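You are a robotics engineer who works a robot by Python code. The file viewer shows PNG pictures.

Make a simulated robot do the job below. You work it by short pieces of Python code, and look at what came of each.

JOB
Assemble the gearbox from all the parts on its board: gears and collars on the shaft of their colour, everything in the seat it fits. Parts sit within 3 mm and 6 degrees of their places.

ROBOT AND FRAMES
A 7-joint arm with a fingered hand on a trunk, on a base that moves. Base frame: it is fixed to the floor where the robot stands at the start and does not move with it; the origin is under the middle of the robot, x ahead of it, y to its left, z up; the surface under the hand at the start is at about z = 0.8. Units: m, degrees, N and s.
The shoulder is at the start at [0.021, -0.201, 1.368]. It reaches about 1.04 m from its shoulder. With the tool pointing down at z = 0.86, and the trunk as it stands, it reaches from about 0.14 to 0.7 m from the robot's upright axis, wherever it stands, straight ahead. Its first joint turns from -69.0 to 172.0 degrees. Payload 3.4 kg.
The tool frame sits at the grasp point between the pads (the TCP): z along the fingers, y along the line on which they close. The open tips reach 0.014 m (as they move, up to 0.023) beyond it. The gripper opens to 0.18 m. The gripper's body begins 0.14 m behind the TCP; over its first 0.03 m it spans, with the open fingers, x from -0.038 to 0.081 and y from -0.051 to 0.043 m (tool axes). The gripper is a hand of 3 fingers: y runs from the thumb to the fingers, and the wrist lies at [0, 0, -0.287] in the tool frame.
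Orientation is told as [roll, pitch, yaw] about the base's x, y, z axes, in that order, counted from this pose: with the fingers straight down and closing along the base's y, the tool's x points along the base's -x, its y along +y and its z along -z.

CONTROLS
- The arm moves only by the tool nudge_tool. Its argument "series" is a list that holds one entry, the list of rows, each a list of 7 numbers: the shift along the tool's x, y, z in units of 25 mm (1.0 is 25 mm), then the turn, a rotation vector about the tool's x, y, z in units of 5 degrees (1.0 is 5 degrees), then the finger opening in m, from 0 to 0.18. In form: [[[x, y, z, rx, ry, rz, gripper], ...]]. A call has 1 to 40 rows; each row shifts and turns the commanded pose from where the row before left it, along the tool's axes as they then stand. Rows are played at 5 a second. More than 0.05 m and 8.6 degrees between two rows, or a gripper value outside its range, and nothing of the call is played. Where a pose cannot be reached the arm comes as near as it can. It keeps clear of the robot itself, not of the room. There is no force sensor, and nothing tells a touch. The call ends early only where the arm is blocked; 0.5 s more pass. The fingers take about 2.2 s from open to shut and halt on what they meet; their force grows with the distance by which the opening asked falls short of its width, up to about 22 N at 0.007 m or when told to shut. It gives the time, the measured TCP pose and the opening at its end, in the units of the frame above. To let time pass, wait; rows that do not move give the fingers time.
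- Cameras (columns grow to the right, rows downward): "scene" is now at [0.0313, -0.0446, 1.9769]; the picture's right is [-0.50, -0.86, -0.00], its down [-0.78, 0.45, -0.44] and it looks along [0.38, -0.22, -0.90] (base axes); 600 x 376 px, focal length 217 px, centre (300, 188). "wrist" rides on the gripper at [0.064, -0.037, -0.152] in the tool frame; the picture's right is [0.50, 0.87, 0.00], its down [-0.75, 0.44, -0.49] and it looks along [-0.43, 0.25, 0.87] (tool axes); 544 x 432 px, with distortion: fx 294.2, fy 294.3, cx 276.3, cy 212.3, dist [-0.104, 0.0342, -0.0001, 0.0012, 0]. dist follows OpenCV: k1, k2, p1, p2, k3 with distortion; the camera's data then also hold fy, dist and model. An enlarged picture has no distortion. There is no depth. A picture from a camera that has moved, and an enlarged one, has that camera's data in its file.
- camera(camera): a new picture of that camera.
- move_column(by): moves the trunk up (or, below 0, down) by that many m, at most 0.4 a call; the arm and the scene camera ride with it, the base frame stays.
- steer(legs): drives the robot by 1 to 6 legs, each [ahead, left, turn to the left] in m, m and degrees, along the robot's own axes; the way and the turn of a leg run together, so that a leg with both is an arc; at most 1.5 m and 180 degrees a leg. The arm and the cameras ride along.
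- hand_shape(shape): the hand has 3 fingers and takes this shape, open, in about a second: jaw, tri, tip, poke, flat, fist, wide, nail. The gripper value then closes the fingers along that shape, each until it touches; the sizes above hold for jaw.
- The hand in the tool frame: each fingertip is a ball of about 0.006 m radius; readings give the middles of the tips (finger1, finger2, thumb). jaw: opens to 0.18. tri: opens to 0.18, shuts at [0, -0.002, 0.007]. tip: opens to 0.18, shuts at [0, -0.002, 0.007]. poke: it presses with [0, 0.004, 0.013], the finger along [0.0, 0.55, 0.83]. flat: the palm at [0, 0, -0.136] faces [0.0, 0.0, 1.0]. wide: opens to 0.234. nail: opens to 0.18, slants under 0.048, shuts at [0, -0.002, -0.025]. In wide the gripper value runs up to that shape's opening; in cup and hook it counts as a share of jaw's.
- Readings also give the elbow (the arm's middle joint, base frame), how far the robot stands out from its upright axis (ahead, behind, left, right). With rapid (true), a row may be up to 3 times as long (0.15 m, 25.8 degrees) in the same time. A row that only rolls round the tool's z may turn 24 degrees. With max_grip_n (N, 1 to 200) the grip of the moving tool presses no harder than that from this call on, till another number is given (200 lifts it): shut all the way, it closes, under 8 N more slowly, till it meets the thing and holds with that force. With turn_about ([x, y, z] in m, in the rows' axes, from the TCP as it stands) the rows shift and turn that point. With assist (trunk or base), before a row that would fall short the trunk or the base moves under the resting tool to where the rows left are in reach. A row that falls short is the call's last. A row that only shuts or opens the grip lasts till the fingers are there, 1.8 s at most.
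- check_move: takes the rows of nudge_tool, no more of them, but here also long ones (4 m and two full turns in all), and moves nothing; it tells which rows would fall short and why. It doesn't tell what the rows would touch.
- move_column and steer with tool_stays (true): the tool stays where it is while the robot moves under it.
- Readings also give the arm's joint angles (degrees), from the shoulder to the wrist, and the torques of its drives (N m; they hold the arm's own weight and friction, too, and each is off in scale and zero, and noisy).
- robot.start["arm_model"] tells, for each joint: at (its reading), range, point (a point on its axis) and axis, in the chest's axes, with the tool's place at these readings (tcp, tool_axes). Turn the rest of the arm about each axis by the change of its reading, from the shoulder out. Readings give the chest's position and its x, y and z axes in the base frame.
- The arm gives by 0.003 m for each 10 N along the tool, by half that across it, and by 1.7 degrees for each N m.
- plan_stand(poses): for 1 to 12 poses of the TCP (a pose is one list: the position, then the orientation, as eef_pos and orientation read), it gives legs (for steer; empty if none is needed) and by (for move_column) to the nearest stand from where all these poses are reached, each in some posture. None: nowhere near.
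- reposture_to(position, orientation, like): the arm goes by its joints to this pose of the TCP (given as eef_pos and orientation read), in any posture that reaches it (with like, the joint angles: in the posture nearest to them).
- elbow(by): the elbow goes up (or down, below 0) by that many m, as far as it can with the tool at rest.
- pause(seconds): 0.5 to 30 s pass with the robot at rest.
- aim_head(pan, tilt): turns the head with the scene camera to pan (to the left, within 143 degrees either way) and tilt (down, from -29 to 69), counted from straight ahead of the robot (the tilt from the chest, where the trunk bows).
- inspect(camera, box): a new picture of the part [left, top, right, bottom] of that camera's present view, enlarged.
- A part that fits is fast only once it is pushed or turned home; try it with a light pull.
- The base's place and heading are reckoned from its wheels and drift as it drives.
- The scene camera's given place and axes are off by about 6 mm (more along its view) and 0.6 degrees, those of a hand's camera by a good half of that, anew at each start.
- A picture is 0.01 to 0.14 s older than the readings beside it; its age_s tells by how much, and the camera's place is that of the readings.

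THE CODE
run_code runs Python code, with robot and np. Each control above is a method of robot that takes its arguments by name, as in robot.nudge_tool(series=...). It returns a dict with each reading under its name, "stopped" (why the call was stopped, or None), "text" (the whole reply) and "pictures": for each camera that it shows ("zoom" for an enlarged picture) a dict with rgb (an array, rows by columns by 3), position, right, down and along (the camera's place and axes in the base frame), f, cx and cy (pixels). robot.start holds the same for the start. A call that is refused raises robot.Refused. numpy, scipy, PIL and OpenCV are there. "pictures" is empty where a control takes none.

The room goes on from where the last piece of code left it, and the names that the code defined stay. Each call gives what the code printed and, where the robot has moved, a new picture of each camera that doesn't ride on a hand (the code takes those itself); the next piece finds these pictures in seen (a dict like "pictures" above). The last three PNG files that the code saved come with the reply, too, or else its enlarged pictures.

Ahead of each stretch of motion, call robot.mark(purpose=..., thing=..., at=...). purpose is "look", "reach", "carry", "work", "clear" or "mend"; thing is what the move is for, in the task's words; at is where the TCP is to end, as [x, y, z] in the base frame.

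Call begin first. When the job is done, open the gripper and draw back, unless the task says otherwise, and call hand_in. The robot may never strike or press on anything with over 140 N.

Request:
begin()

```text
The code runs in /workdir/runs/start0.
t: 0.0
eef_pos: [0.4221, -0.4835, 1.1444]
orientation: [0.0, 0.2, 0.0]
width: 0.1799
shape: jaw
fingertips: [[0.0827, 0.0476, 0.0068], [-0.0835, 0.0483, 0.0072], [0.0005, -0.0964, 0.0067]]
joint angles: [79.4, 86.9, -68.0, 119.6, 94.7, -100.2, -57.1]
joint torques: [11.66, 3.88, 10.0, -0.22, -0.45, 0.08, -0.07]
elbow: [0.0746, -0.5842, 1.3666]
trunk travel left (down, up): [-0.473, 0.069]
robot x, y, heading: [-0.0011, -0.0053, -0.3]
stands out: [0.514, 0.257, 0.238, 0.664]
chest position: [0.0033, -0.0087, 1.3677]
chest axes: [[1.0, 0.0, -0.0041], [0.0, 1.0, 0.0061], [0.0041, -0.0061, 1.0]]
head pan, tilt: [-30.2, 63.8]
at 0 s; pictures: scene
```

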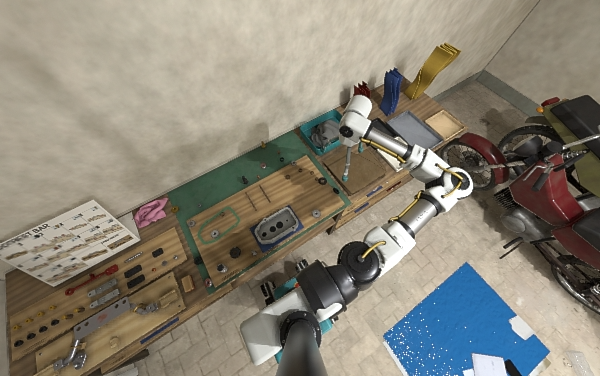

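```python
print(robot.start.keys())
print(robot.start['arm_model'])
for k,v in robot.start['pictures'].items():
    print(k,{a:b for a,b in v.items() if a!='rgb'})
r=robot.inspect(camera='scene',box=[170,130,370,300])
print(r['text'])
r=robot.inspect(camera='scene',box=[230,180,330,260])
r=robot.camera(camera='wrist')
from PIL import Image
Image.fromarray(r['pictures']['wrist']['rgb']).save('w0.png')
```

```text
dict_keys(['stopped', 'text', 't', 'eef_pos', 'orientation', 'width', 'shape', 'fingertips', 'joint angles', 'joint torques', 'elbow', 'trunk travel left (down, up)', 'robot x, y, heading', 'stands out', 'chest position', 'chest axes', 'head pan, tilt', 'pictures', 'arm_model'])
{'at': [79.35, 86.87, -68.05, 119.56, 94.74, -100.15, -57.05], 'range': [[-66.0, 170.0], [-23.0, 147.0], [-147.0, 147.0], [2.0, 144.0], [-164.0, 164.0], [-115.0, 115.0], [-172.0, 172.0]], 'point': [[0.0178, -0.1177, 0.0013], [0.0178, -0.1926, 0.0018], [0.024, -0.3079, 0.0013], [0.0699, -0.5752, 0.0066], [0.1807, -0.5411, 0.0294], [0.4161, -0.4669, 0.0722], [0.4163, -0.4676, 0.0172]], 'axis': [[0.0, -1.0, 0.0061], [-0.1832, -0.006, -0.9831], [0.0537, -0.9985, -0.0039], [-0.197, -0.0144, 0.9803], [0.825, 0.5378, 0.1737], [0.5442, -0.8389, 0.0126], [0.0047, -0.012, -0.9999]], 'slides': [False, False, False, False, False, False, False], 'tcp': [0.4174, -0.4704, -0.215], 'tool_axes': [[-1.0, -0.0005, -0.0047], [-0.0004, 0.9999, -0.012], [0.0047, -0.012, -0.9999]]}
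scene {'position': array([ 0.0313, -0.0446,  1.9769]), 'right': array([-0.5033, -0.8641, -0.0045]), 'down': array([-0.7761,  0.4543, -0.4374]), 'along': array([ 0.38  , -0.2167, -0.8993]), 'f': 217.3, 'cx': 300.0, 'cy': 188.0, 'age_s': 0.033}
wrist {'position': array([ 0.3577, -0.521 ,  1.295 ]), 'right': array([-0.5004,  0.8658,  0.0021]), 'down': array([0.7547, 0.4351, 0.4909]), 'along': array([ 0.4241,  0.2473, -0.8712]), 'f': 294.2, 'cx': 276.3, 'cy': 212.3, 'fy': 294.3, 'dist': array([-1.04e-01,  3.42e-02, -1.00e-04,  1.20e-03,  0.00e+00]), 'model': 'radial', 'age_s': 0.037}
2.21 times; it has an f, cx and cy of its own
at 0 s; pictures: w0.png
```

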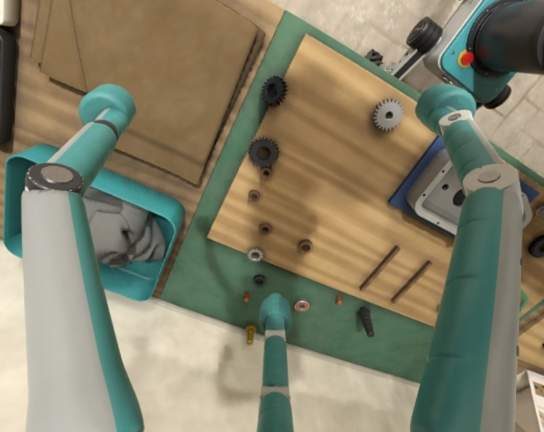

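```python
def insp(cam,box,name):
    r=robot.inspect(camera=cam,box=box)
    p=r['pictures']['zoom']
    Image.fromarray(p['rgb']).save(name)
    return p
z1=insp('scene',[170,130,370,300],'z1.png')
z2=insp('scene',[230,190,330,260],'z2.png')
z3=insp('scene',[180,200,280,300],'z3.png')
print(z1['rgb'].shape,z2['rgb'].shape,{a:b for a,b in z2.items() if a!='rgb'})
```

```text
(376, 600, 3) (376, 600, 3) {'position': array([ 0.0313, -0.0446,  1.9769]), 'right': array([-0.5033, -0.8641, -0.0045]), 'down': array([-0.7761,  0.4543, -0.4374]), 'along': array([ 0.38  , -0.2167, -0.8993]), 'f': 1167.4, 'cx': 407.4, 'cy': -10.7, 'age_s': 0.033}
at 0 s; pictures: z1.png, z2.png, z3.png
```

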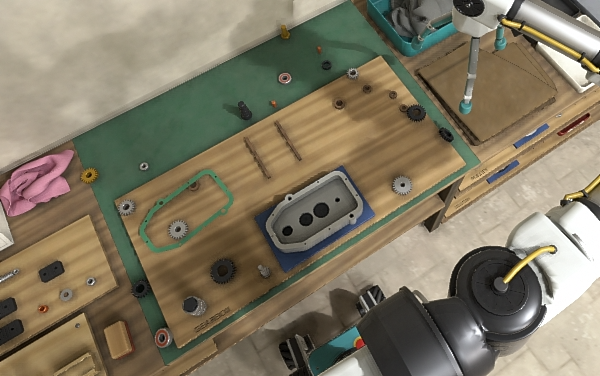

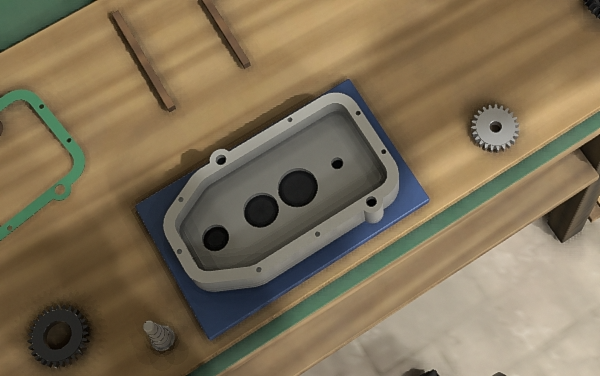

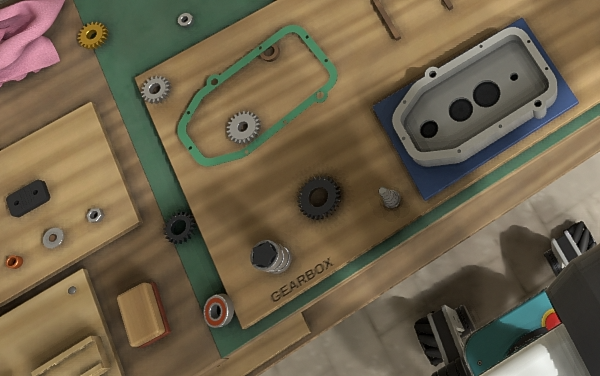

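```python
za=insp('scene',[195,245,255,285],'z1.png')
zb=insp('scene',[185,205,245,250],'z2.png')
zc=insp('scene',[290,150,350,200],'z3.png')
```

```text
at 0 s; pictures: z1.png, z2.png, z3.png
```

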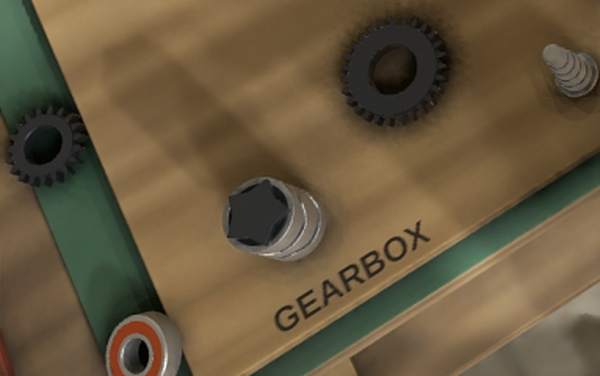

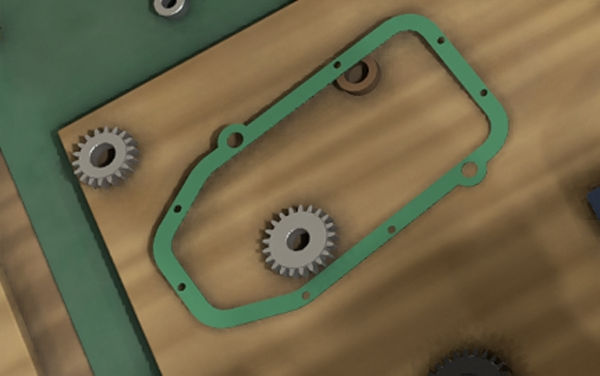

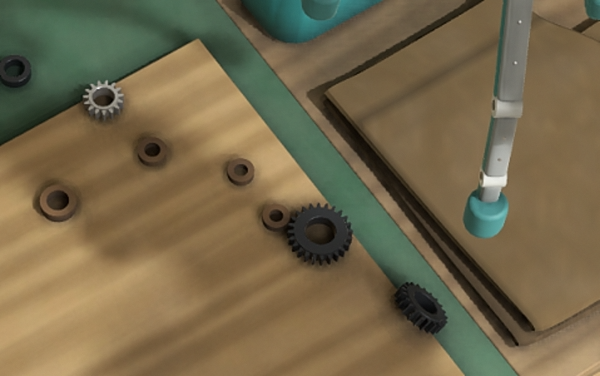

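```python
import cv2
def proj(p,P):
    P=np.asarray(P,float); d=P-p['position']
    z=d@p['along']; x=d@p['right']/z; y=d@p['down']/z
    if 'dist' in p and p['dist'] is not None:
        k1,k2,p1,p2,k3=p['dist']; r2=x*x+y*y
        g=1+k1*r2+k2*r2**2+k3*r2**3
        x,y=x*g+2*p1*x*y+p2*(r2+2*x*x), y*g+p1*(r2+2*y*y)+2*p2*x*y
    return np.stack([p['cx']+p['f']*x,p['cy']+p.get('fy',p['f'])*y],-1)
def ray(p,u,v):
    x=(u-p['cx'])/p['f']; y=(v-p['cy'])/p.get('fy',p['f'])
    if 'dist' in p and p['dist'] is not None:
        K=np.array([[p['f'],0,p['cx']],[0,p.get('fy',p['f']),p['cy']],[0,0,1]])
        x,y=cv2.undistortPointsIter(np.array([[[u,v]]],float),K,np.array(p['dist']),None,None,(3,50,1e-9))[0,0]
    d=p['along']+x*p['right']+y*p['down']
    return d/np.linalg.norm(d)
def onz(p,u,v,z):
    d=ray(p,u,v); return p['position']+d*(z-p['position'][2])/d[2]
def tri(obs):
    A=np.zeros((3,3));b=np.zeros(3)
    for p,u,v in obs:
        d=ray(p,u,v);M=np.eye(3)-np.outer(d,d);A+=M;b+=M@p['position']
    X=np.linalg.solve(A,b)
    return X,[float(np.linalg.norm(np.cross(X-p['position'],ray(p,u,v)))) for p,u,v in obs]
def tiles(cam,box,w=100,h=62):
    T=[]
    for y in np.arange(box[1],box[3],h-6):
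        for x in np.arange(box[0],box[2],w-6):
            T.append(robot.inspect(camera=cam,box=[int(x),int(y),int(x+w),int(y+h)])['pictures']['zoom'])
    return T
def ortho(T,x0,x1,y0,y1,z,res):
    xs=np.arange(x1,x0,-res); ys=np.arange(y1,y0,-res)
    X,Y=np.meshgrid(xs,ys,indexing='ij')
    P=np.stack([X,Y,np.full_like(X,z)],-1)
    out=np.zeros(X.shape+(3,),np.uint8); best=np.full(X.shape,-1.)
    for p in T:
        uv=proj(p,P).astype(np.float32); H,W=p['rgb'].shape[:2]
        m=np.minimum(np.minimum(uv[...,0],W-1-uv[...,0]),np.minimum(uv[...,1],H-1-uv[...,1]))
        im=cv2.remap(p['rgb'],uv[...,0],uv[...,1],cv2.INTER_CUBIC)
        s=(m>best)&(m>=0); out[s]=im[s]; best[s]=m[s]
    return out
T0=tiles('scene',[160,120,350,300])
print(len(T0))
o=ortho(T0,0.25,0.85,-0.5,0.5,0.81,0.0007)
Image.fromarray(o).save('o.png'); print(o.shape)
```

```text
12
(858, 1429, 3)
at 0 s; pictures: o.png
```

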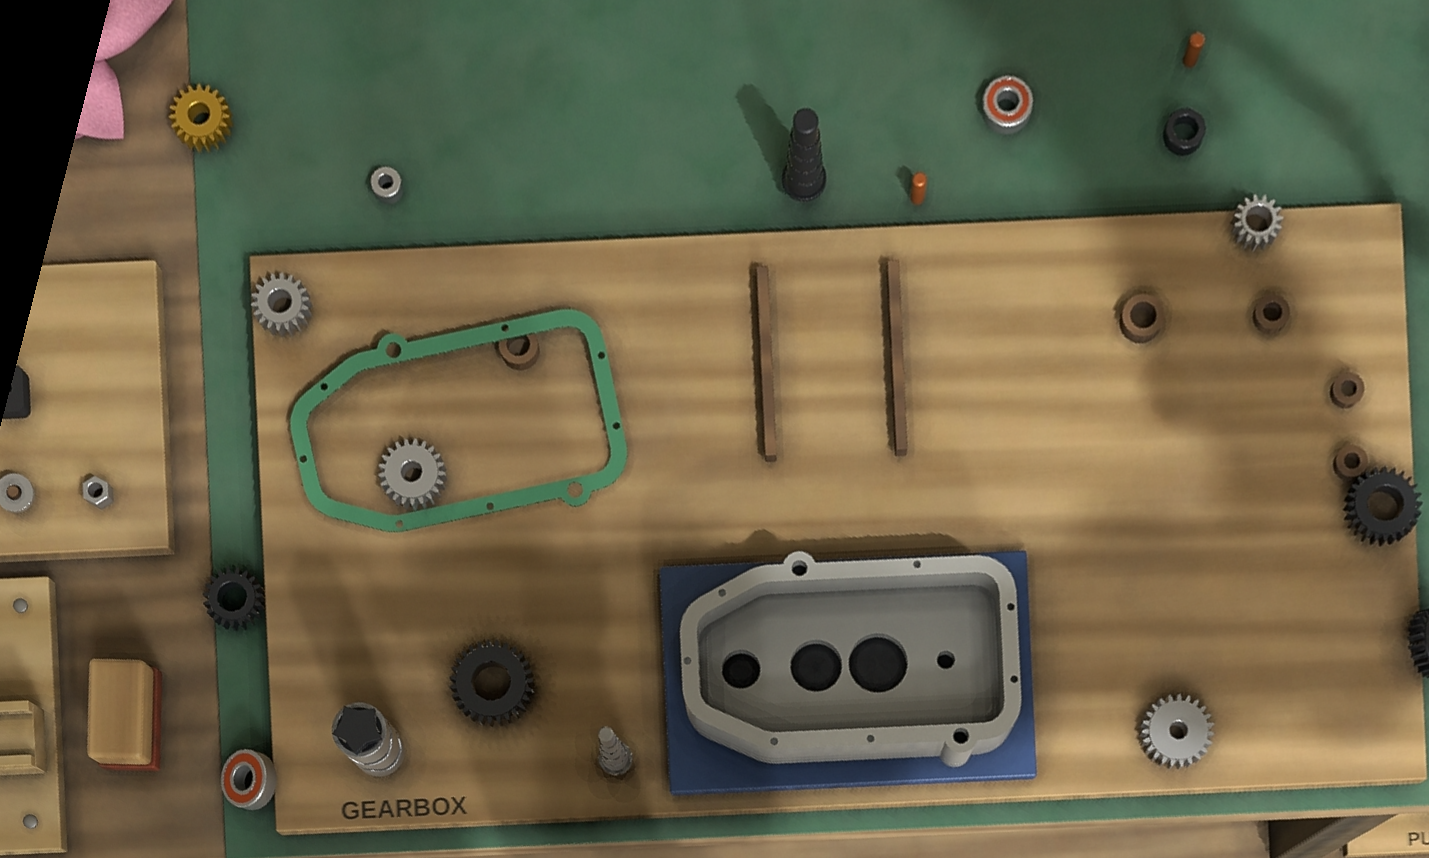

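```python
T0=tiles('scene',[110,90,400,330])
o=ortho(T0,0.15,1.1,-0.75,0.7,0.80,0.001)
Image.fromarray(o).save('o.png'); print(o.shape)
```

```text
(950, 1450, 3)
at 0 s; pictures: o.png
```

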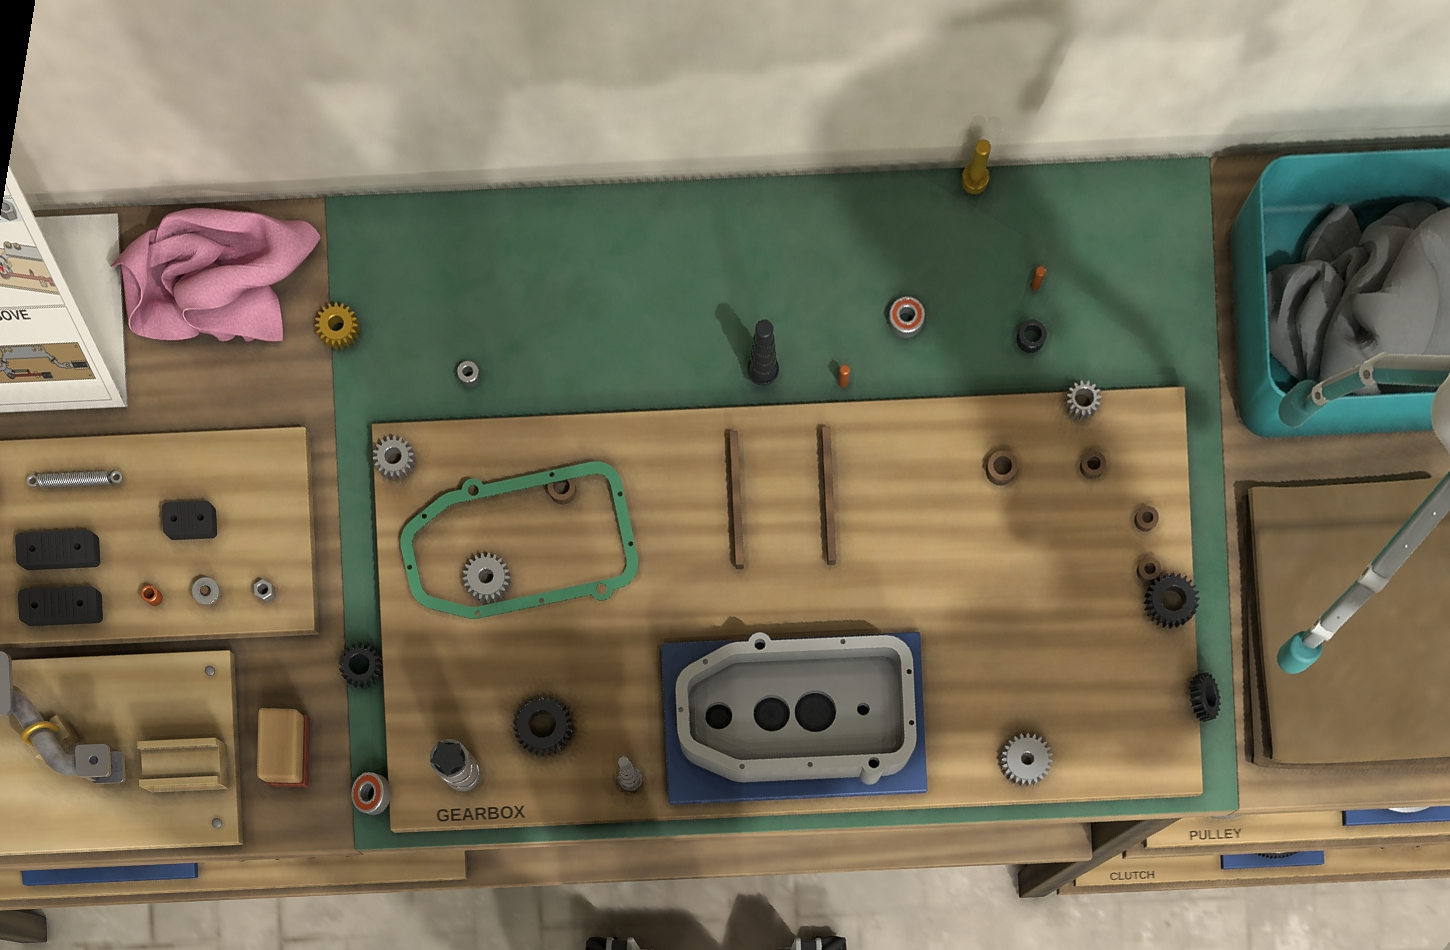

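```python
def tilesw(box,w=90,h=72):
    T=[]
    for y in np.arange(box[1],box[3],h-8):
        for x in np.arange(box[0],box[2],w-8):
            x=min(x,544-w); y=min(y,432-h)
            T.append(robot.inspect(camera='wrist',box=[int(x),int(y),int(x+w),int(y+h)])['pictures']['zoom'])
    return T
W0=tilesw([220,50,544,380])
o=ortho(W0,0.25,0.98,-0.5,0.2,0.81,0.0005)
Image.fromarray(o).save('o.png'); print(o.shape,len(W0),W0[0]['rgb'].shape,{a:b for a,b in W0[0].items() if a!='rgb'})
```

```text
(1460, 1400, 3) 24 (435, 544, 3) {'position': array([ 0.3577, -0.521 ,  1.295 ]), 'right': array([-0.5004,  0.8658,  0.0021]), 'down': array([0.7547, 0.4351, 0.4909]), 'along': array([ 0.4241,  0.2473, -0.8712]), 'f': 1669.4, 'cx': 339.1, 'cy': 952.5, 'age_s': 0.037}
at 0 s; pictures: o.png
```

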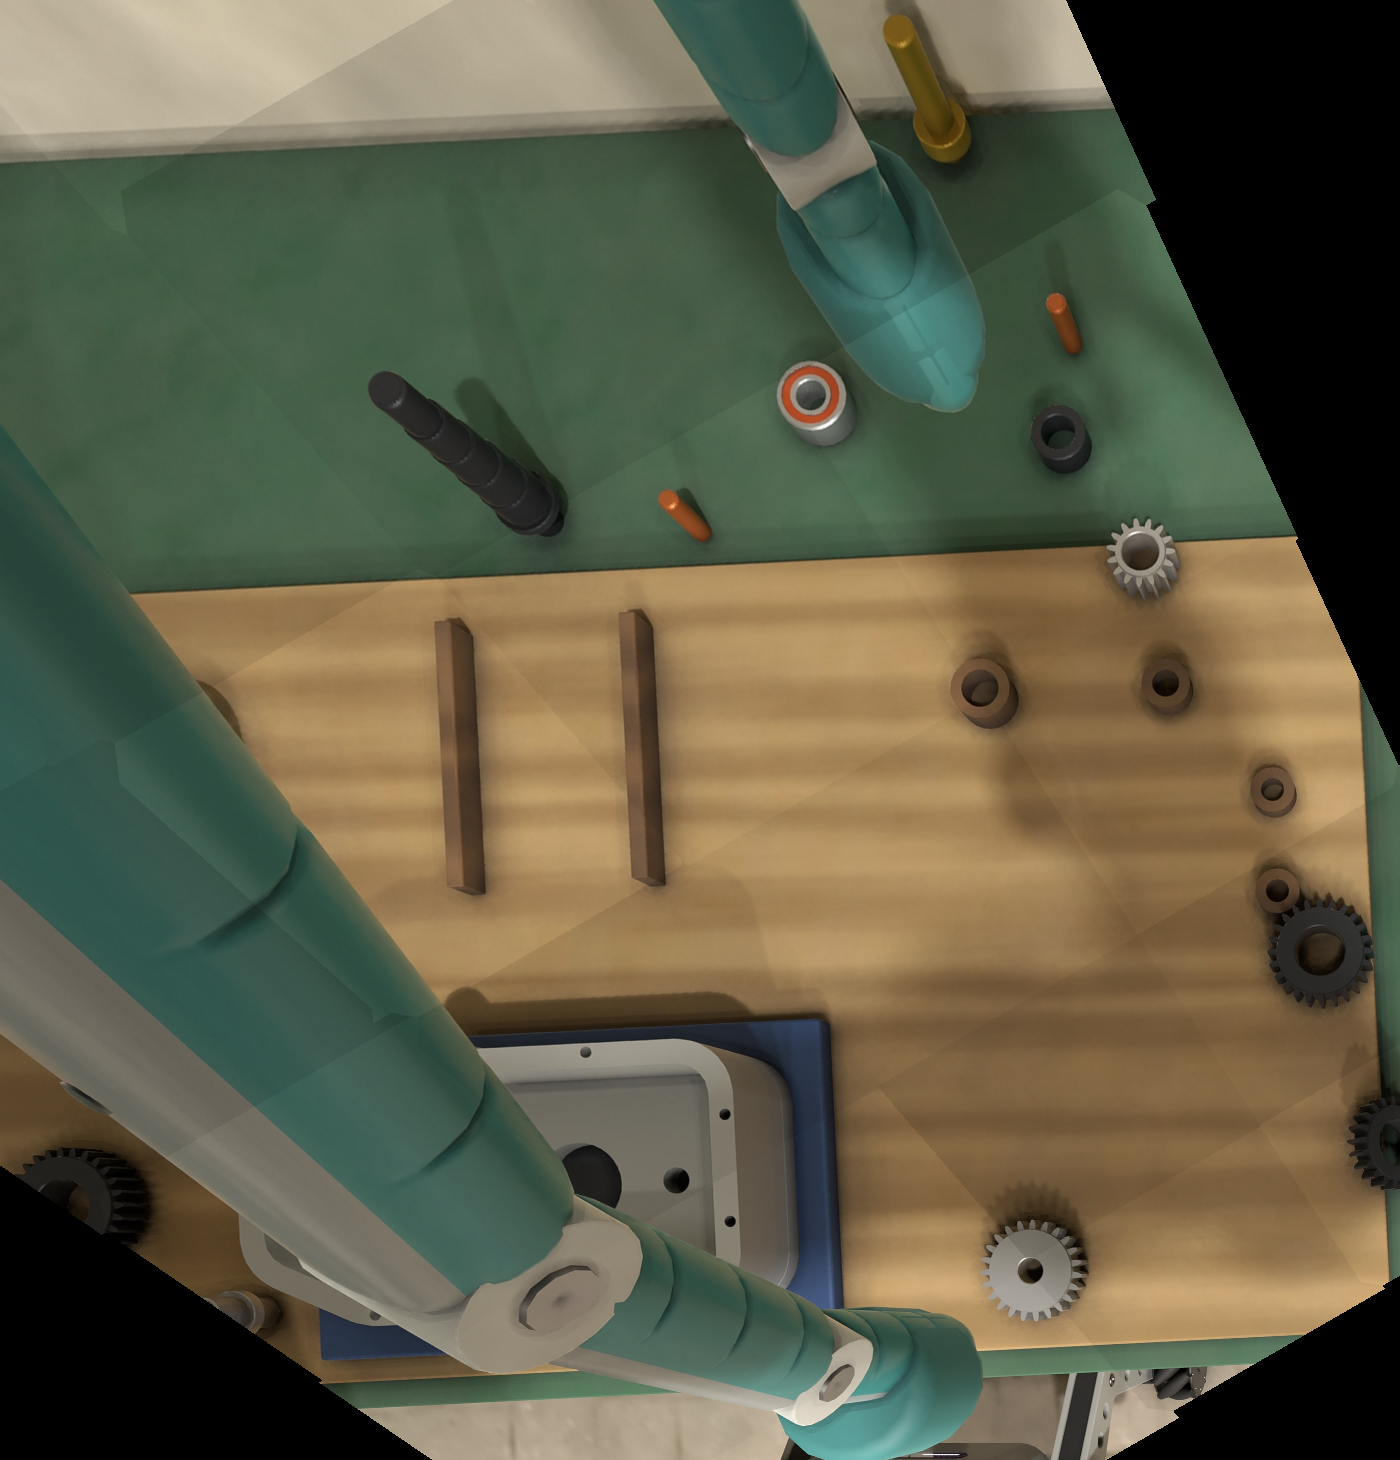

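```python
def base_pic(cam): return robot.camera(camera=cam)['pictures'][cam]
def zoom_at(cam,P,half=None,bp=None):
    bp=bp or base_pic(cam)
    u,v=proj(bp,P); H,W=bp['rgb'].shape[:2]
    hw=half or W/12; hh=hw*H/W
    u=np.clip(u,hw,W-hw); v=np.clip(v,hh,H-hh)
    return robot.inspect(camera=cam,box=[float(u-hw),float(v-hh),float(u+hw),float(v+hh)])['pictures']['zoom']
def mont(ims,name,cols=3,gam=1.0):
    ims=[i['rgb'] if isinstance(i,dict) else i for i in ims]
    H=max(i.shape[0] for i in ims);W=max(i.shape[1] for i in ims)
    rows=(len(ims)+cols-1)//cols
    M=np.zeros((rows*H,cols*W,3),np.uint8)
    for k,i in enumerate(ims):
        if gam!=1: i=(255*(i/255.)**gam).astype(np.uint8)
        M[k//cols*H:k//cols*H+i.shape[0],k%cols*W:k%cols*W+i.shape[1]]=i
    Image.fromarray(M).save(name)
pts=dict(bshaft=[0.715,-0.07,0.86],gshaft=[0.91,-0.275,0.84],bearA=[0.77,-0.21,0.81],bcol=[0.76,-0.33,0.81],tilt=[0.405,-0.5,0.81],bg=[0.5,-0.46,0.82])
Z={k:zoom_at('wrist',v,half=32) for k,v in pts.items()}
mont(list(Z.values()),'m.png',gam=0.65)
```

```text
at 0 s; pictures: m.png
```

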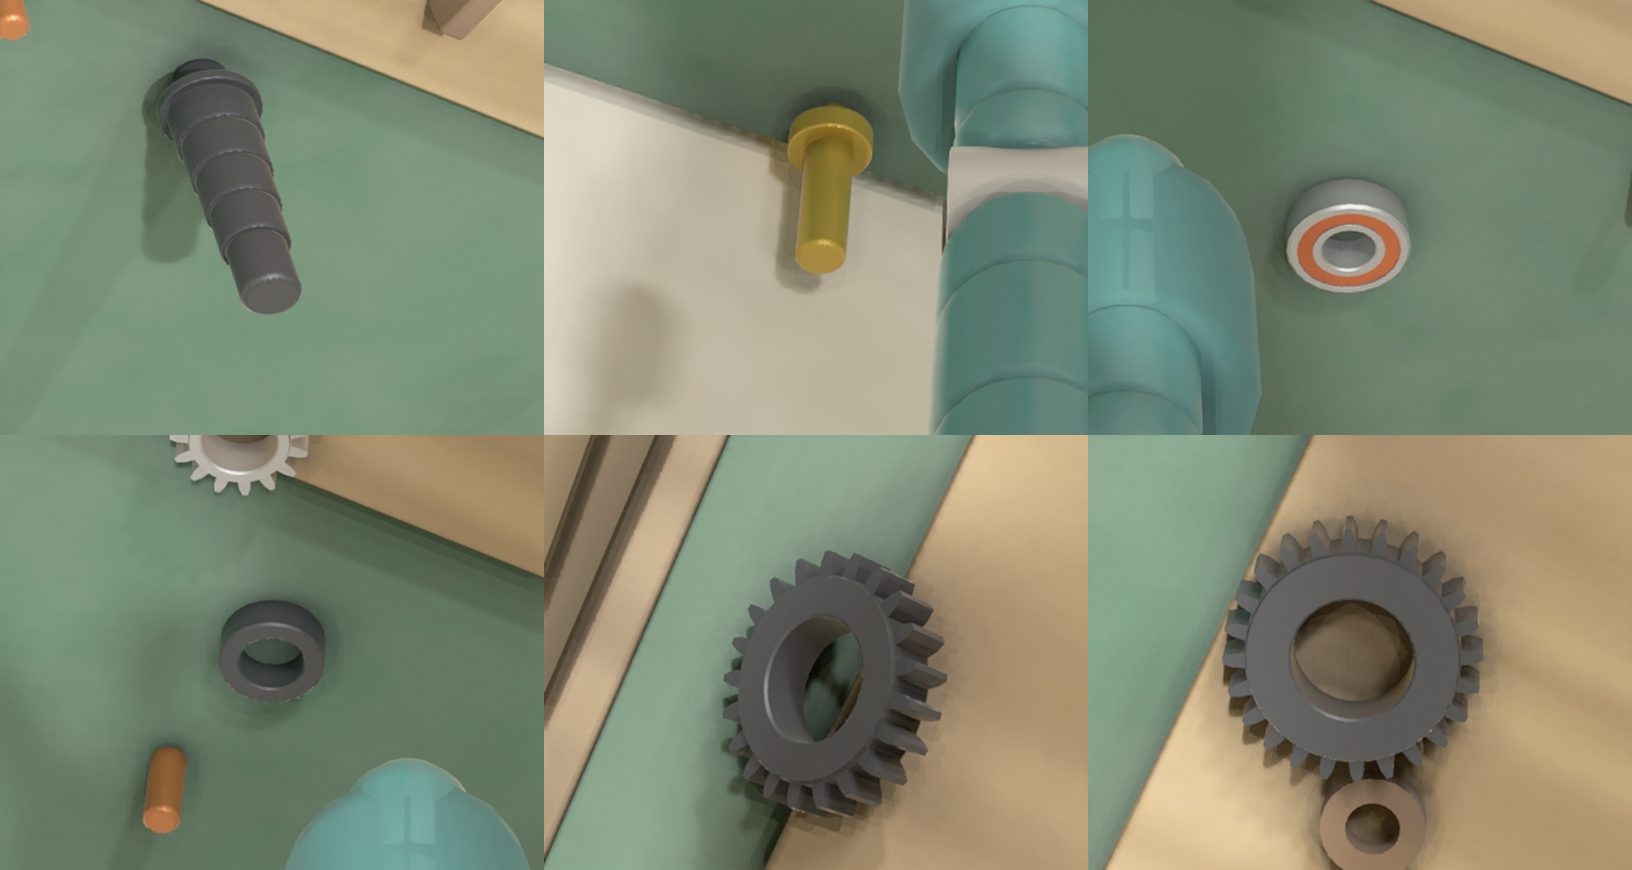

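```python
a=insp('scene',[310,85,410,195],'z1.png')
pts=dict(drum=[0.335,0.245,0.85],sshaft=[0.325,0.072,0.85],bearB=[0.305,0.33,0.81],bg19=[0.435,0.34,0.81],bg28=[0.375,0.157,0.82],ring=[0.61,0.14,0.82],scol=[0.728,0.232,0.81],sg=[0.643,0.307,0.82],gg=[0.775,0.364,0.81])
Z={k:zoom_at('scene',v,half=20) for k,v in pts.items()}
mont(list(Z.values()),'m.png',gam=0.65)
```

```text
at 0 s; pictures: z1.png, m.png
```

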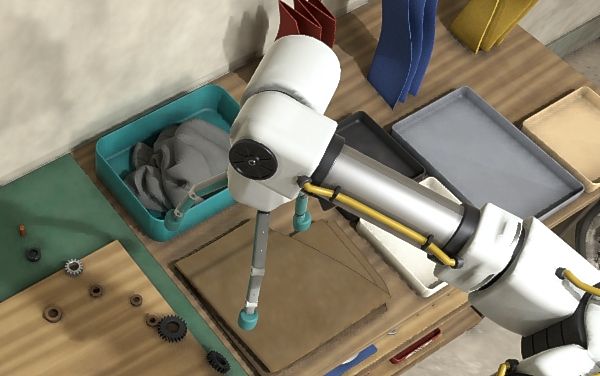

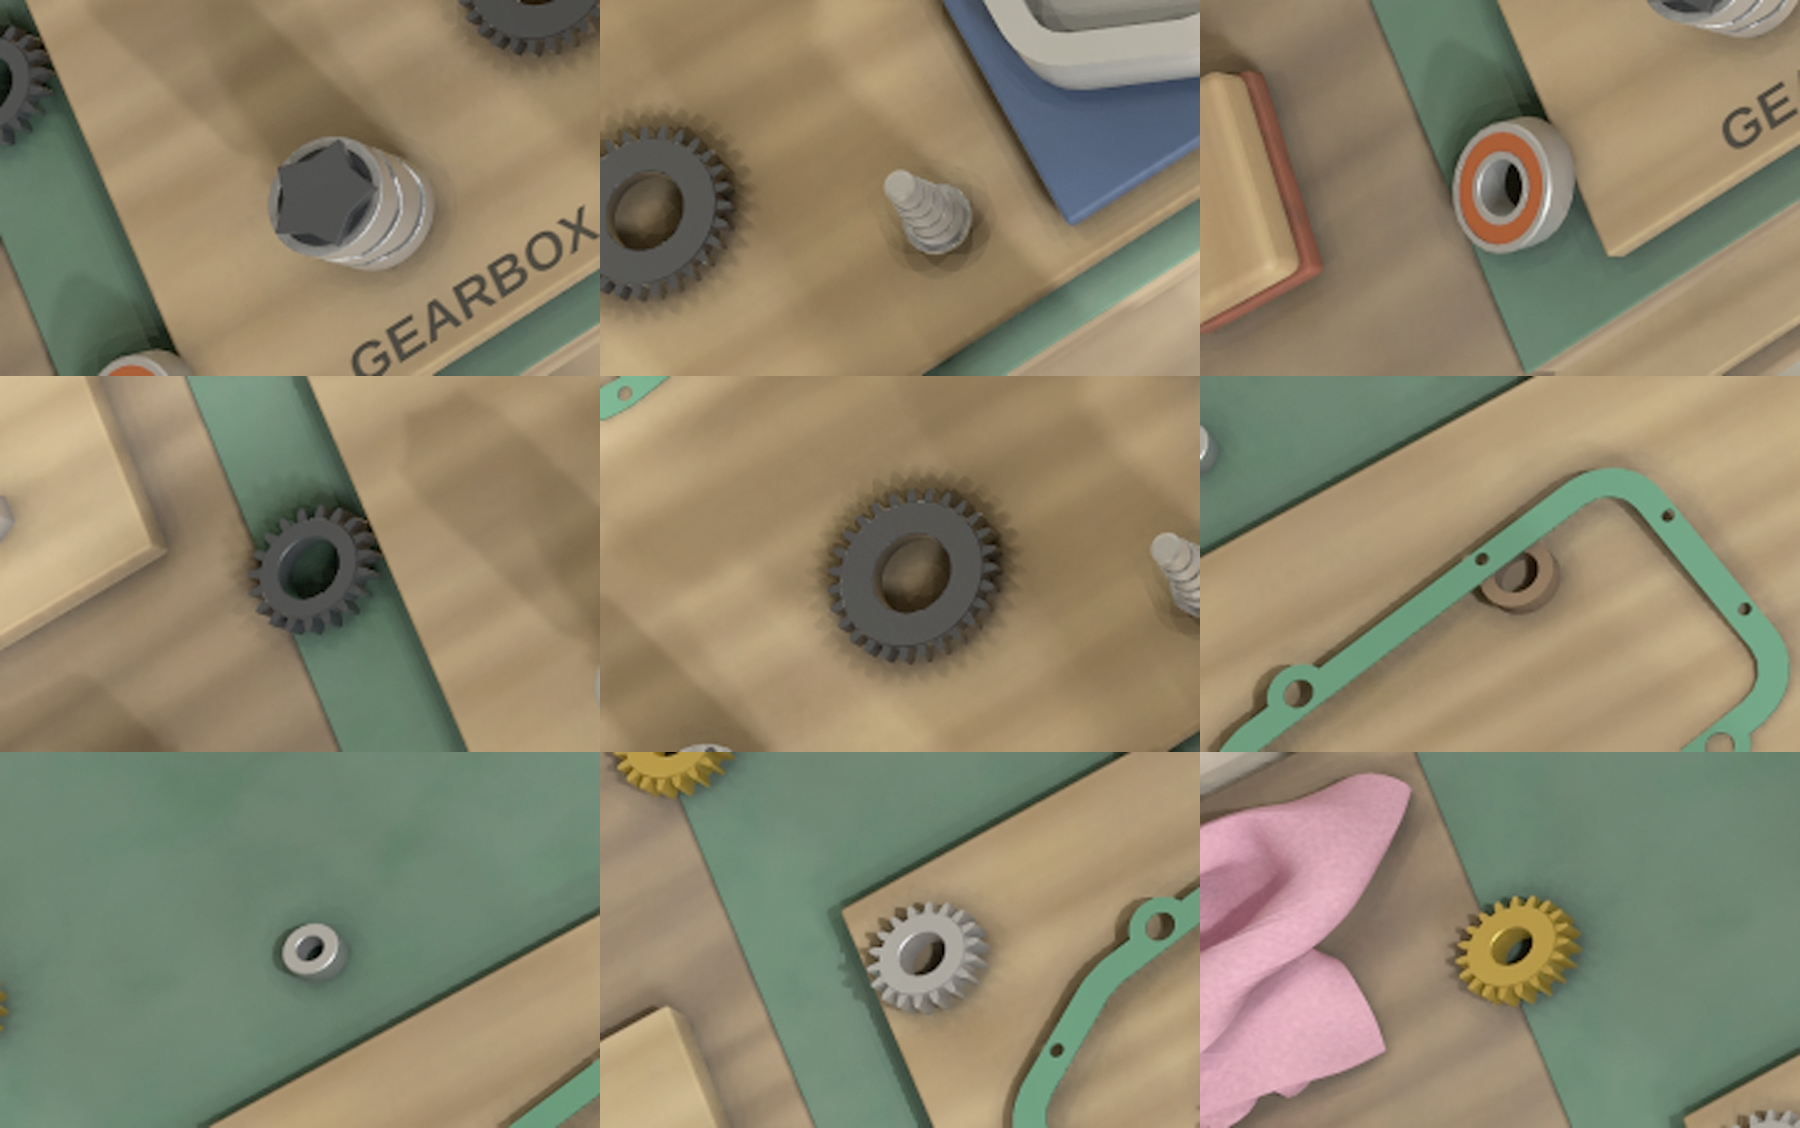

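```python
from scipy.spatial.transform import Rotation as Rot
R0=np.diag([-1.,1,-1])
def o2R(o): return Rot.from_euler('xyz',o,degrees=True).as_matrix()@R0
def R2o(R): return Rot.from_matrix(R@R0.T).as_euler('xyz',degrees=True)
S=robot.start
Rt=o2R(S['orientation']);pt=np.array(S['eef_pos'])
wp=S['pictures']['wrist']
print(Rt.T@(wp['position']-pt),Rt.T@wp['right'],Rt.T@wp['down'],Rt.T@wp['along'])
ims=[]
for cam,half in (('wrist',50),('scene',20)):
  for f in S['fingertips']:
    P=pt+Rt@np.array(f)
    z=zoom_at(cam,P,half=half); im=z['rgb'].copy(); uv=proj(z,P); d=(P-z['position'])@z['along']
    cv2.circle(im,tuple(int(round(a)) for a in uv),int(round(0.006*z['f']/d)),(255,0,0),1)
    ims.append(im)
mont(ims,'m.png',gam=0.8)
```

```text
[ 0.0649253  -0.0375     -0.15037428] [ 5.00404282e-01  8.65800000e-01 -3.53265238e-04] [-0.75298184  0.4351     -0.4935314 ] [-0.42713847  0.2473      0.86971431]
at 0 s; pictures: m.png
```

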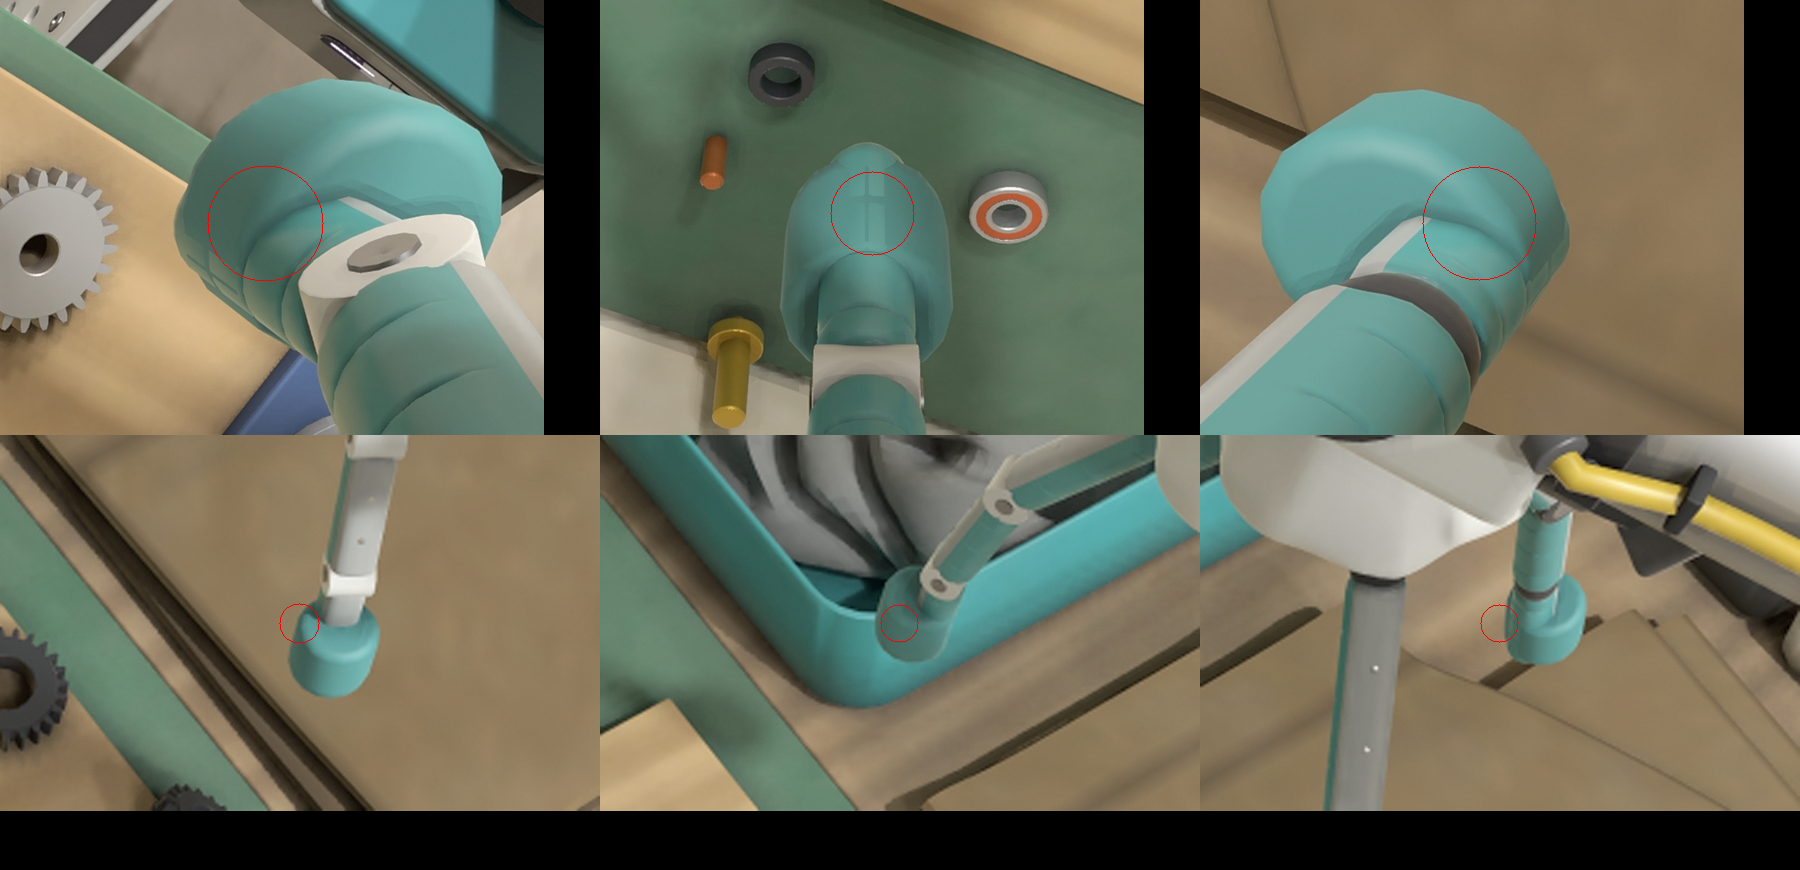

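```python
a=insp('scene',[190,225,390,376],'z1.png')
for nm,p in dict(bearA=[0.78,-0.207,0.81,0,0,0],dowel2=[0.81,-0.337,0.815,0,0,0],gshaft=[0.91,-0.275,0.85,0,-20,0],gshaft0=[0.91,-0.275,0.85,0,0,0],ggear=[0.77,0.364,0.81,0,0,0],bearB=[0.307,0.33,0.81,0,0,0],bshaft=[0.725,-0.063,0.89,0,0,0]).items():
    try:
        r=robot.plan_stand(poses=[p]); print(nm,r['text'])
    except Exception as e: print(nm,e)
```

```text
bearA legs: [[0.075, 0.0, 0.0]]
by: -0.4
dowel2 legs: [[0.075, -0.075, 0.0], [0.0, 0.0, 15.0]]
by: -0.3
gshaft legs: [[0.075, -0.075, 0.0], [0.0, 0.0, 15.0]]
by: -0.3
gshaft0 legs: [[0.075, -0.075, 0.0], [0.0, 0.0, 30.0]]
by: -0.4
ggear legs: [[0.075, 0.225, 0.0], [0.0, 0.0, 15.0]]
by: -0.4
bearB legs: [[0.0, 0.075, 0.0]]
by: 0.0
bshaft legs: [[0.075, 0.075, 0.0]]
by: -0.2
at 0 s; pictures: scene, z1.png
```

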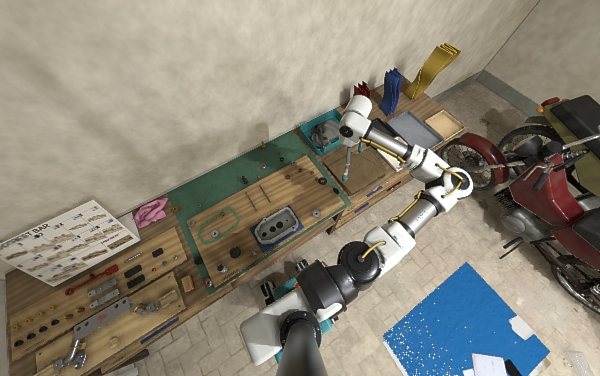

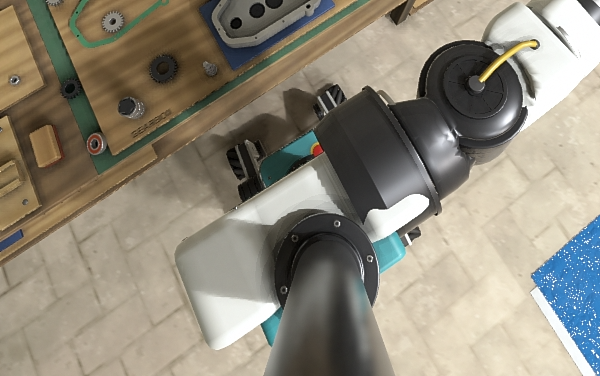

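```python
def rows_to(p0,Ra,p1,Rb,n,g):
    rows=[];p=np.array(p0,float);R=Ra.copy()
    rv=Rot.from_matrix(Ra.T@Rb).as_rotvec()
    for i in range(n):
        d=R.T@((np.array(p1)-np.array(p0))/n)
        rows.append(list(d/0.025)+list(np.degrees(rv/n)/5)+[g])
        R=R@Rot.from_rotvec(rv/n).as_matrix()
    return rows
for tgt in ([0.78,-0.207,0.81],[0.70,-0.207,0.81],[0.307,0.33,0.81],[0.387,-0.07,0.83]):
    r=robot.check_move(series=[rows_to(pt,Rt,tgt,Rt,20,0.1)]); print(tgt,r['text'])
AM=S['arm_model']
def fk(q):
    R=np.eye(3);t=np.zeros(3);pts=[]
    for a,p,q0,qq in zip(AM['axis'],AM['point'],AM['at'],q):
        a=np.array(a);a=a/np.linalg.norm(a);p=np.array(p)
        pts.append(R@p+t)
        Ri=Rot.from_rotvec(a*np.radians(qq-q0)).as_matrix()
        t=R@(p-Ri@p)+t;R=R@Ri
    return R@np.array(AM['tcp'])+t,R@np.array(AM['tool_axes']).T,np.array(pts)
q=np.array(AM['at']);
for j4 in (2,10,20,40,144):
    q[3]=j4;p,R,P=fk(q);print(j4,np.linalg.norm(P[5]-P[1]))
```

```text
[0.78, -0.207, 0.81] would fall short: row 18, 19, 20 (row 18: the arm is stretched; short by 0.008 m and 0.0 degrees; the last pose is in reach with the trunk moved by -0.15 m; with assist the robot looks for a place from which the rows are in reach)
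fingertips at the last pose, as now bent (base frame): [[0.697, -0.159, 0.803], [0.863, -0.159, 0.803], [0.78, -0.303, 0.804]]
[0.7, -0.207, 0.81] every row is in reach
fingertips at the last pose, as now bent (base frame): [[0.617, -0.159, 0.803], [0.783, -0.159, 0.803], [0.7, -0.303, 0.804]]
[0.307, 0.33, 0.81] every row is in reach
fingertips at the last pose, as now bent (base frame): [[0.223, 0.378, 0.803], [0.389, 0.379, 0.803], [0.306, 0.234, 0.803]]
[0.387, -0.07, 0.83] every row is in reach
fingertips at the last pose, as now bent (base frame): [[0.303, -0.021, 0.823], [0.469, -0.021, 0.823], [0.386, -0.165, 0.823]]
2 0.7452471422703838
10 0.7517668864300932
20 0.7547672195138229
40 0.743566354294491
144 0.3560294593295772
at 0 s; pictures: scene
```

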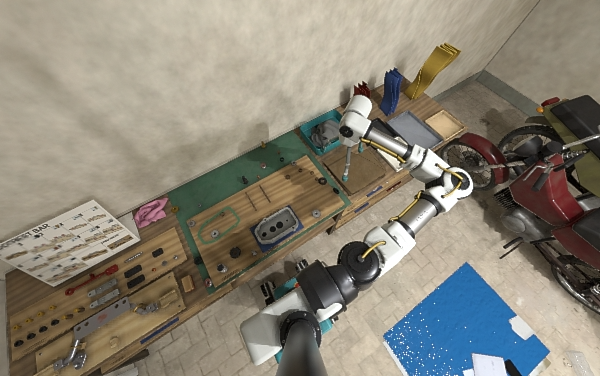

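```python
for tgt,o in (([0.75,-0.207,0.81],0),([0.80,-0.207,0.81],0),([0.83,-0.207,0.81],0),([0.86,-0.207,0.81],0),([0.9,-0.207,0.81],0),([0.95,-0.207,0.81],0),([0.91,-0.275,0.85],-20),([0.77,0.364,0.81],0),([0.725,0.232,0.81],0),([0.64,0.307,0.81],0)):
    r=robot.check_move(series=[rows_to(pt,Rt,tgt,o2R([0,o,0]),20,0.1)]); print(tgt,r['text'].split('\n')[0])
print(o2R([0,-20,0])[:,2])
```

```text
[0.75, -0.207, 0.81] would fall short: row 20 (row 20: the arm is stretched; short by 0.027 m and 0.0 degrees; the last pose is in reach with the trunk moved by -0.1 m; with assist the robot looks for a place from which the rows are in reach)
[0.8, -0.207, 0.81] would fall short: row 18, 19, 20 (row 18: the arm is stretched; short by 0.027 m and 0.0 degrees; the last pose is in reach with the trunk moved by -0.2 m; with assist the robot looks for a place from which the rows are in reach)
[0.83, -0.207, 0.81] would fall short: row 17, 18, 19, 20 (row 17: the arm is stretched; short by 0.03 m and 0.0 degrees; the last pose is in reach with the trunk moved by -0.4 m; with assist the robot looks for a place from which the rows are in reach)
[0.86, -0.207, 0.81] would fall short: row 16, 17, 18, 19, 20 (row 16: the arm is stretched; short by 0.029 m and 0.0 degrees; the last pose is in reach with the trunk moved by -0.35 m; with assist the robot looks for a place from which the rows are in reach)
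[0.9, -0.207, 0.81] would fall short: row 14, 15, 16, 17, 18, 19, 20 (row 14: the arm is stretched; short by 0.003 m and 0.0 degrees; the last pose is in reach with the trunk moved by -0.45 m; with assist the robot looks for a place from which the rows are in reach)
[0.95, -0.207, 0.81] would fall short: row 13, 14, 15, 16, 17, 18, 19, 20 (row 13: the arm is stretched; short by 0.012 m and 0.0 degrees; no clear posture reaches the last pose from here; it does with the base 0.2 m ahead and 0.0 to the left and the trunk moved by -0.3; with assist the robot looks for a place from which the rows are in reach)
[0.91, -0.275, 0.85] would fall short: row 17, 18, 19, 20 (row 17: the arm is stretched; short by 0.011 m and 0.0 degrees; the last pose is in reach with the trunk moved by -0.25 m; with assist the robot looks for a place from which the rows are in reach)
[0.77, 0.364, 0.81] would fall short: row 15, 16, 17, 18, 19, 20 (row 15: joint 2 at its end (1 is at the shoulder); short by 0.02 m and 0.0 degrees; no clear posture reaches the last pose from here; it does with the base 0.141 m ahead and 0.141 to the left and the trunk moved by -0.3; with assist the robot looks for a place from which the rows are in reach)
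[0.725, 0.232, 0.81] would fall short: row 17, 18, 19, 20 (row 17: the arm is stretched; short by 0.012 m and 0.0 degrees; the last pose is in reach with the trunk moved by -0.4 m; with assist the robot looks for a place from which the rows are in reach)
[0.64, 0.307, 0.81] would fall short: row 18, 19, 20 (row 18: joint 2 at its end (1 is at the shoulder); short by 0.021 m and 0.0 degrees; the last pose is in reach with the trunk moved by -0.45 m; with assist the robot looks for a place from which the rows are in reach)
[ 0.34202014  0.         -0.93969262]
at 0 s; pictures: scene
```

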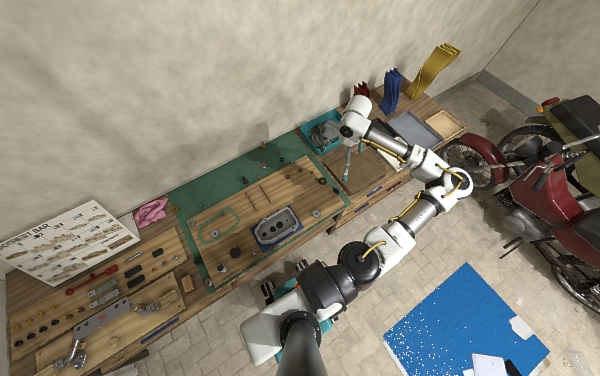

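```python
import time
from scipy.ndimage import map_coordinates, gaussian_filter1d, gaussian_filter
from scipy.optimize import least_squares
def basis(n):
    n=np.array(n,float);n/=np.linalg.norm(n)
    a=np.array([1.,0,0]);a=a-n*(a@n);a/=np.linalg.norm(a)
    return a,np.cross(n,a),n
def rect(p,C,half,n=(0,0,1),N=400):
    a,b,n=basis(n)
    s=np.linspace(half,-half,N);A,B=np.meshgrid(s,s,indexing='ij')
    P=np.array(C)+A[...,None]*a+B[...,None]*b
    uv=proj(p,P).astype(np.float32)
    return cv2.remap(p['rgb'],uv[...,0]-PXO,uv[...,1]-PXO,cv2.INTER_CUBIC)
PXO=0.0
def rays(p,uv):
    x=(uv[:,0]-p['cx'])/p['f'];y=(uv[:,1]-p['cy'])/p['f']
    d=p['along']+x[:,None]*p['right']+y[:,None]*p['down']
    return d/np.linalg.norm(d,axis=1)[:,None]
def grid(im,half,step=0.005):
    im=im.copy();N=im.shape[0]
    k=int(half/step)
    for i in range(-k,k+1):
        c=int(round((N-1)/2-i*step/half*(N-1)/2))
        L=14 if i%2==0 else 7
        im[c,:L]=(255,255,0);im[:L,c]=(255,255,0)
    c=N//2; im[c,c-6:c+7]=(255,0,0);im[c-6:c+7,c]=(255,0,0)
    return im
# two-view check on a few features
feat=dict(bearA=[0.782,-0.207,0.812],s24=[0.339,-0.323,0.825],b25=[0.495,-0.467,0.825],s15=[0.695,-0.38,0.825],bcol=[0.758,-0.328,0.815],rimhole=[0.42,-0.2,0.86])
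ims=[];ZZ={}
for cam in ('wrist','scene'):
  for k,v in feat.items():
    z=zoom_at(cam,v);ZZ[cam,k]=z
    ims.append(grid(rect(z,v,0.04,N=300),0.04))
mont(ims,'m.png',cols=6,gam=0.7)
```

```text
at 0 s; pictures: m.png
```

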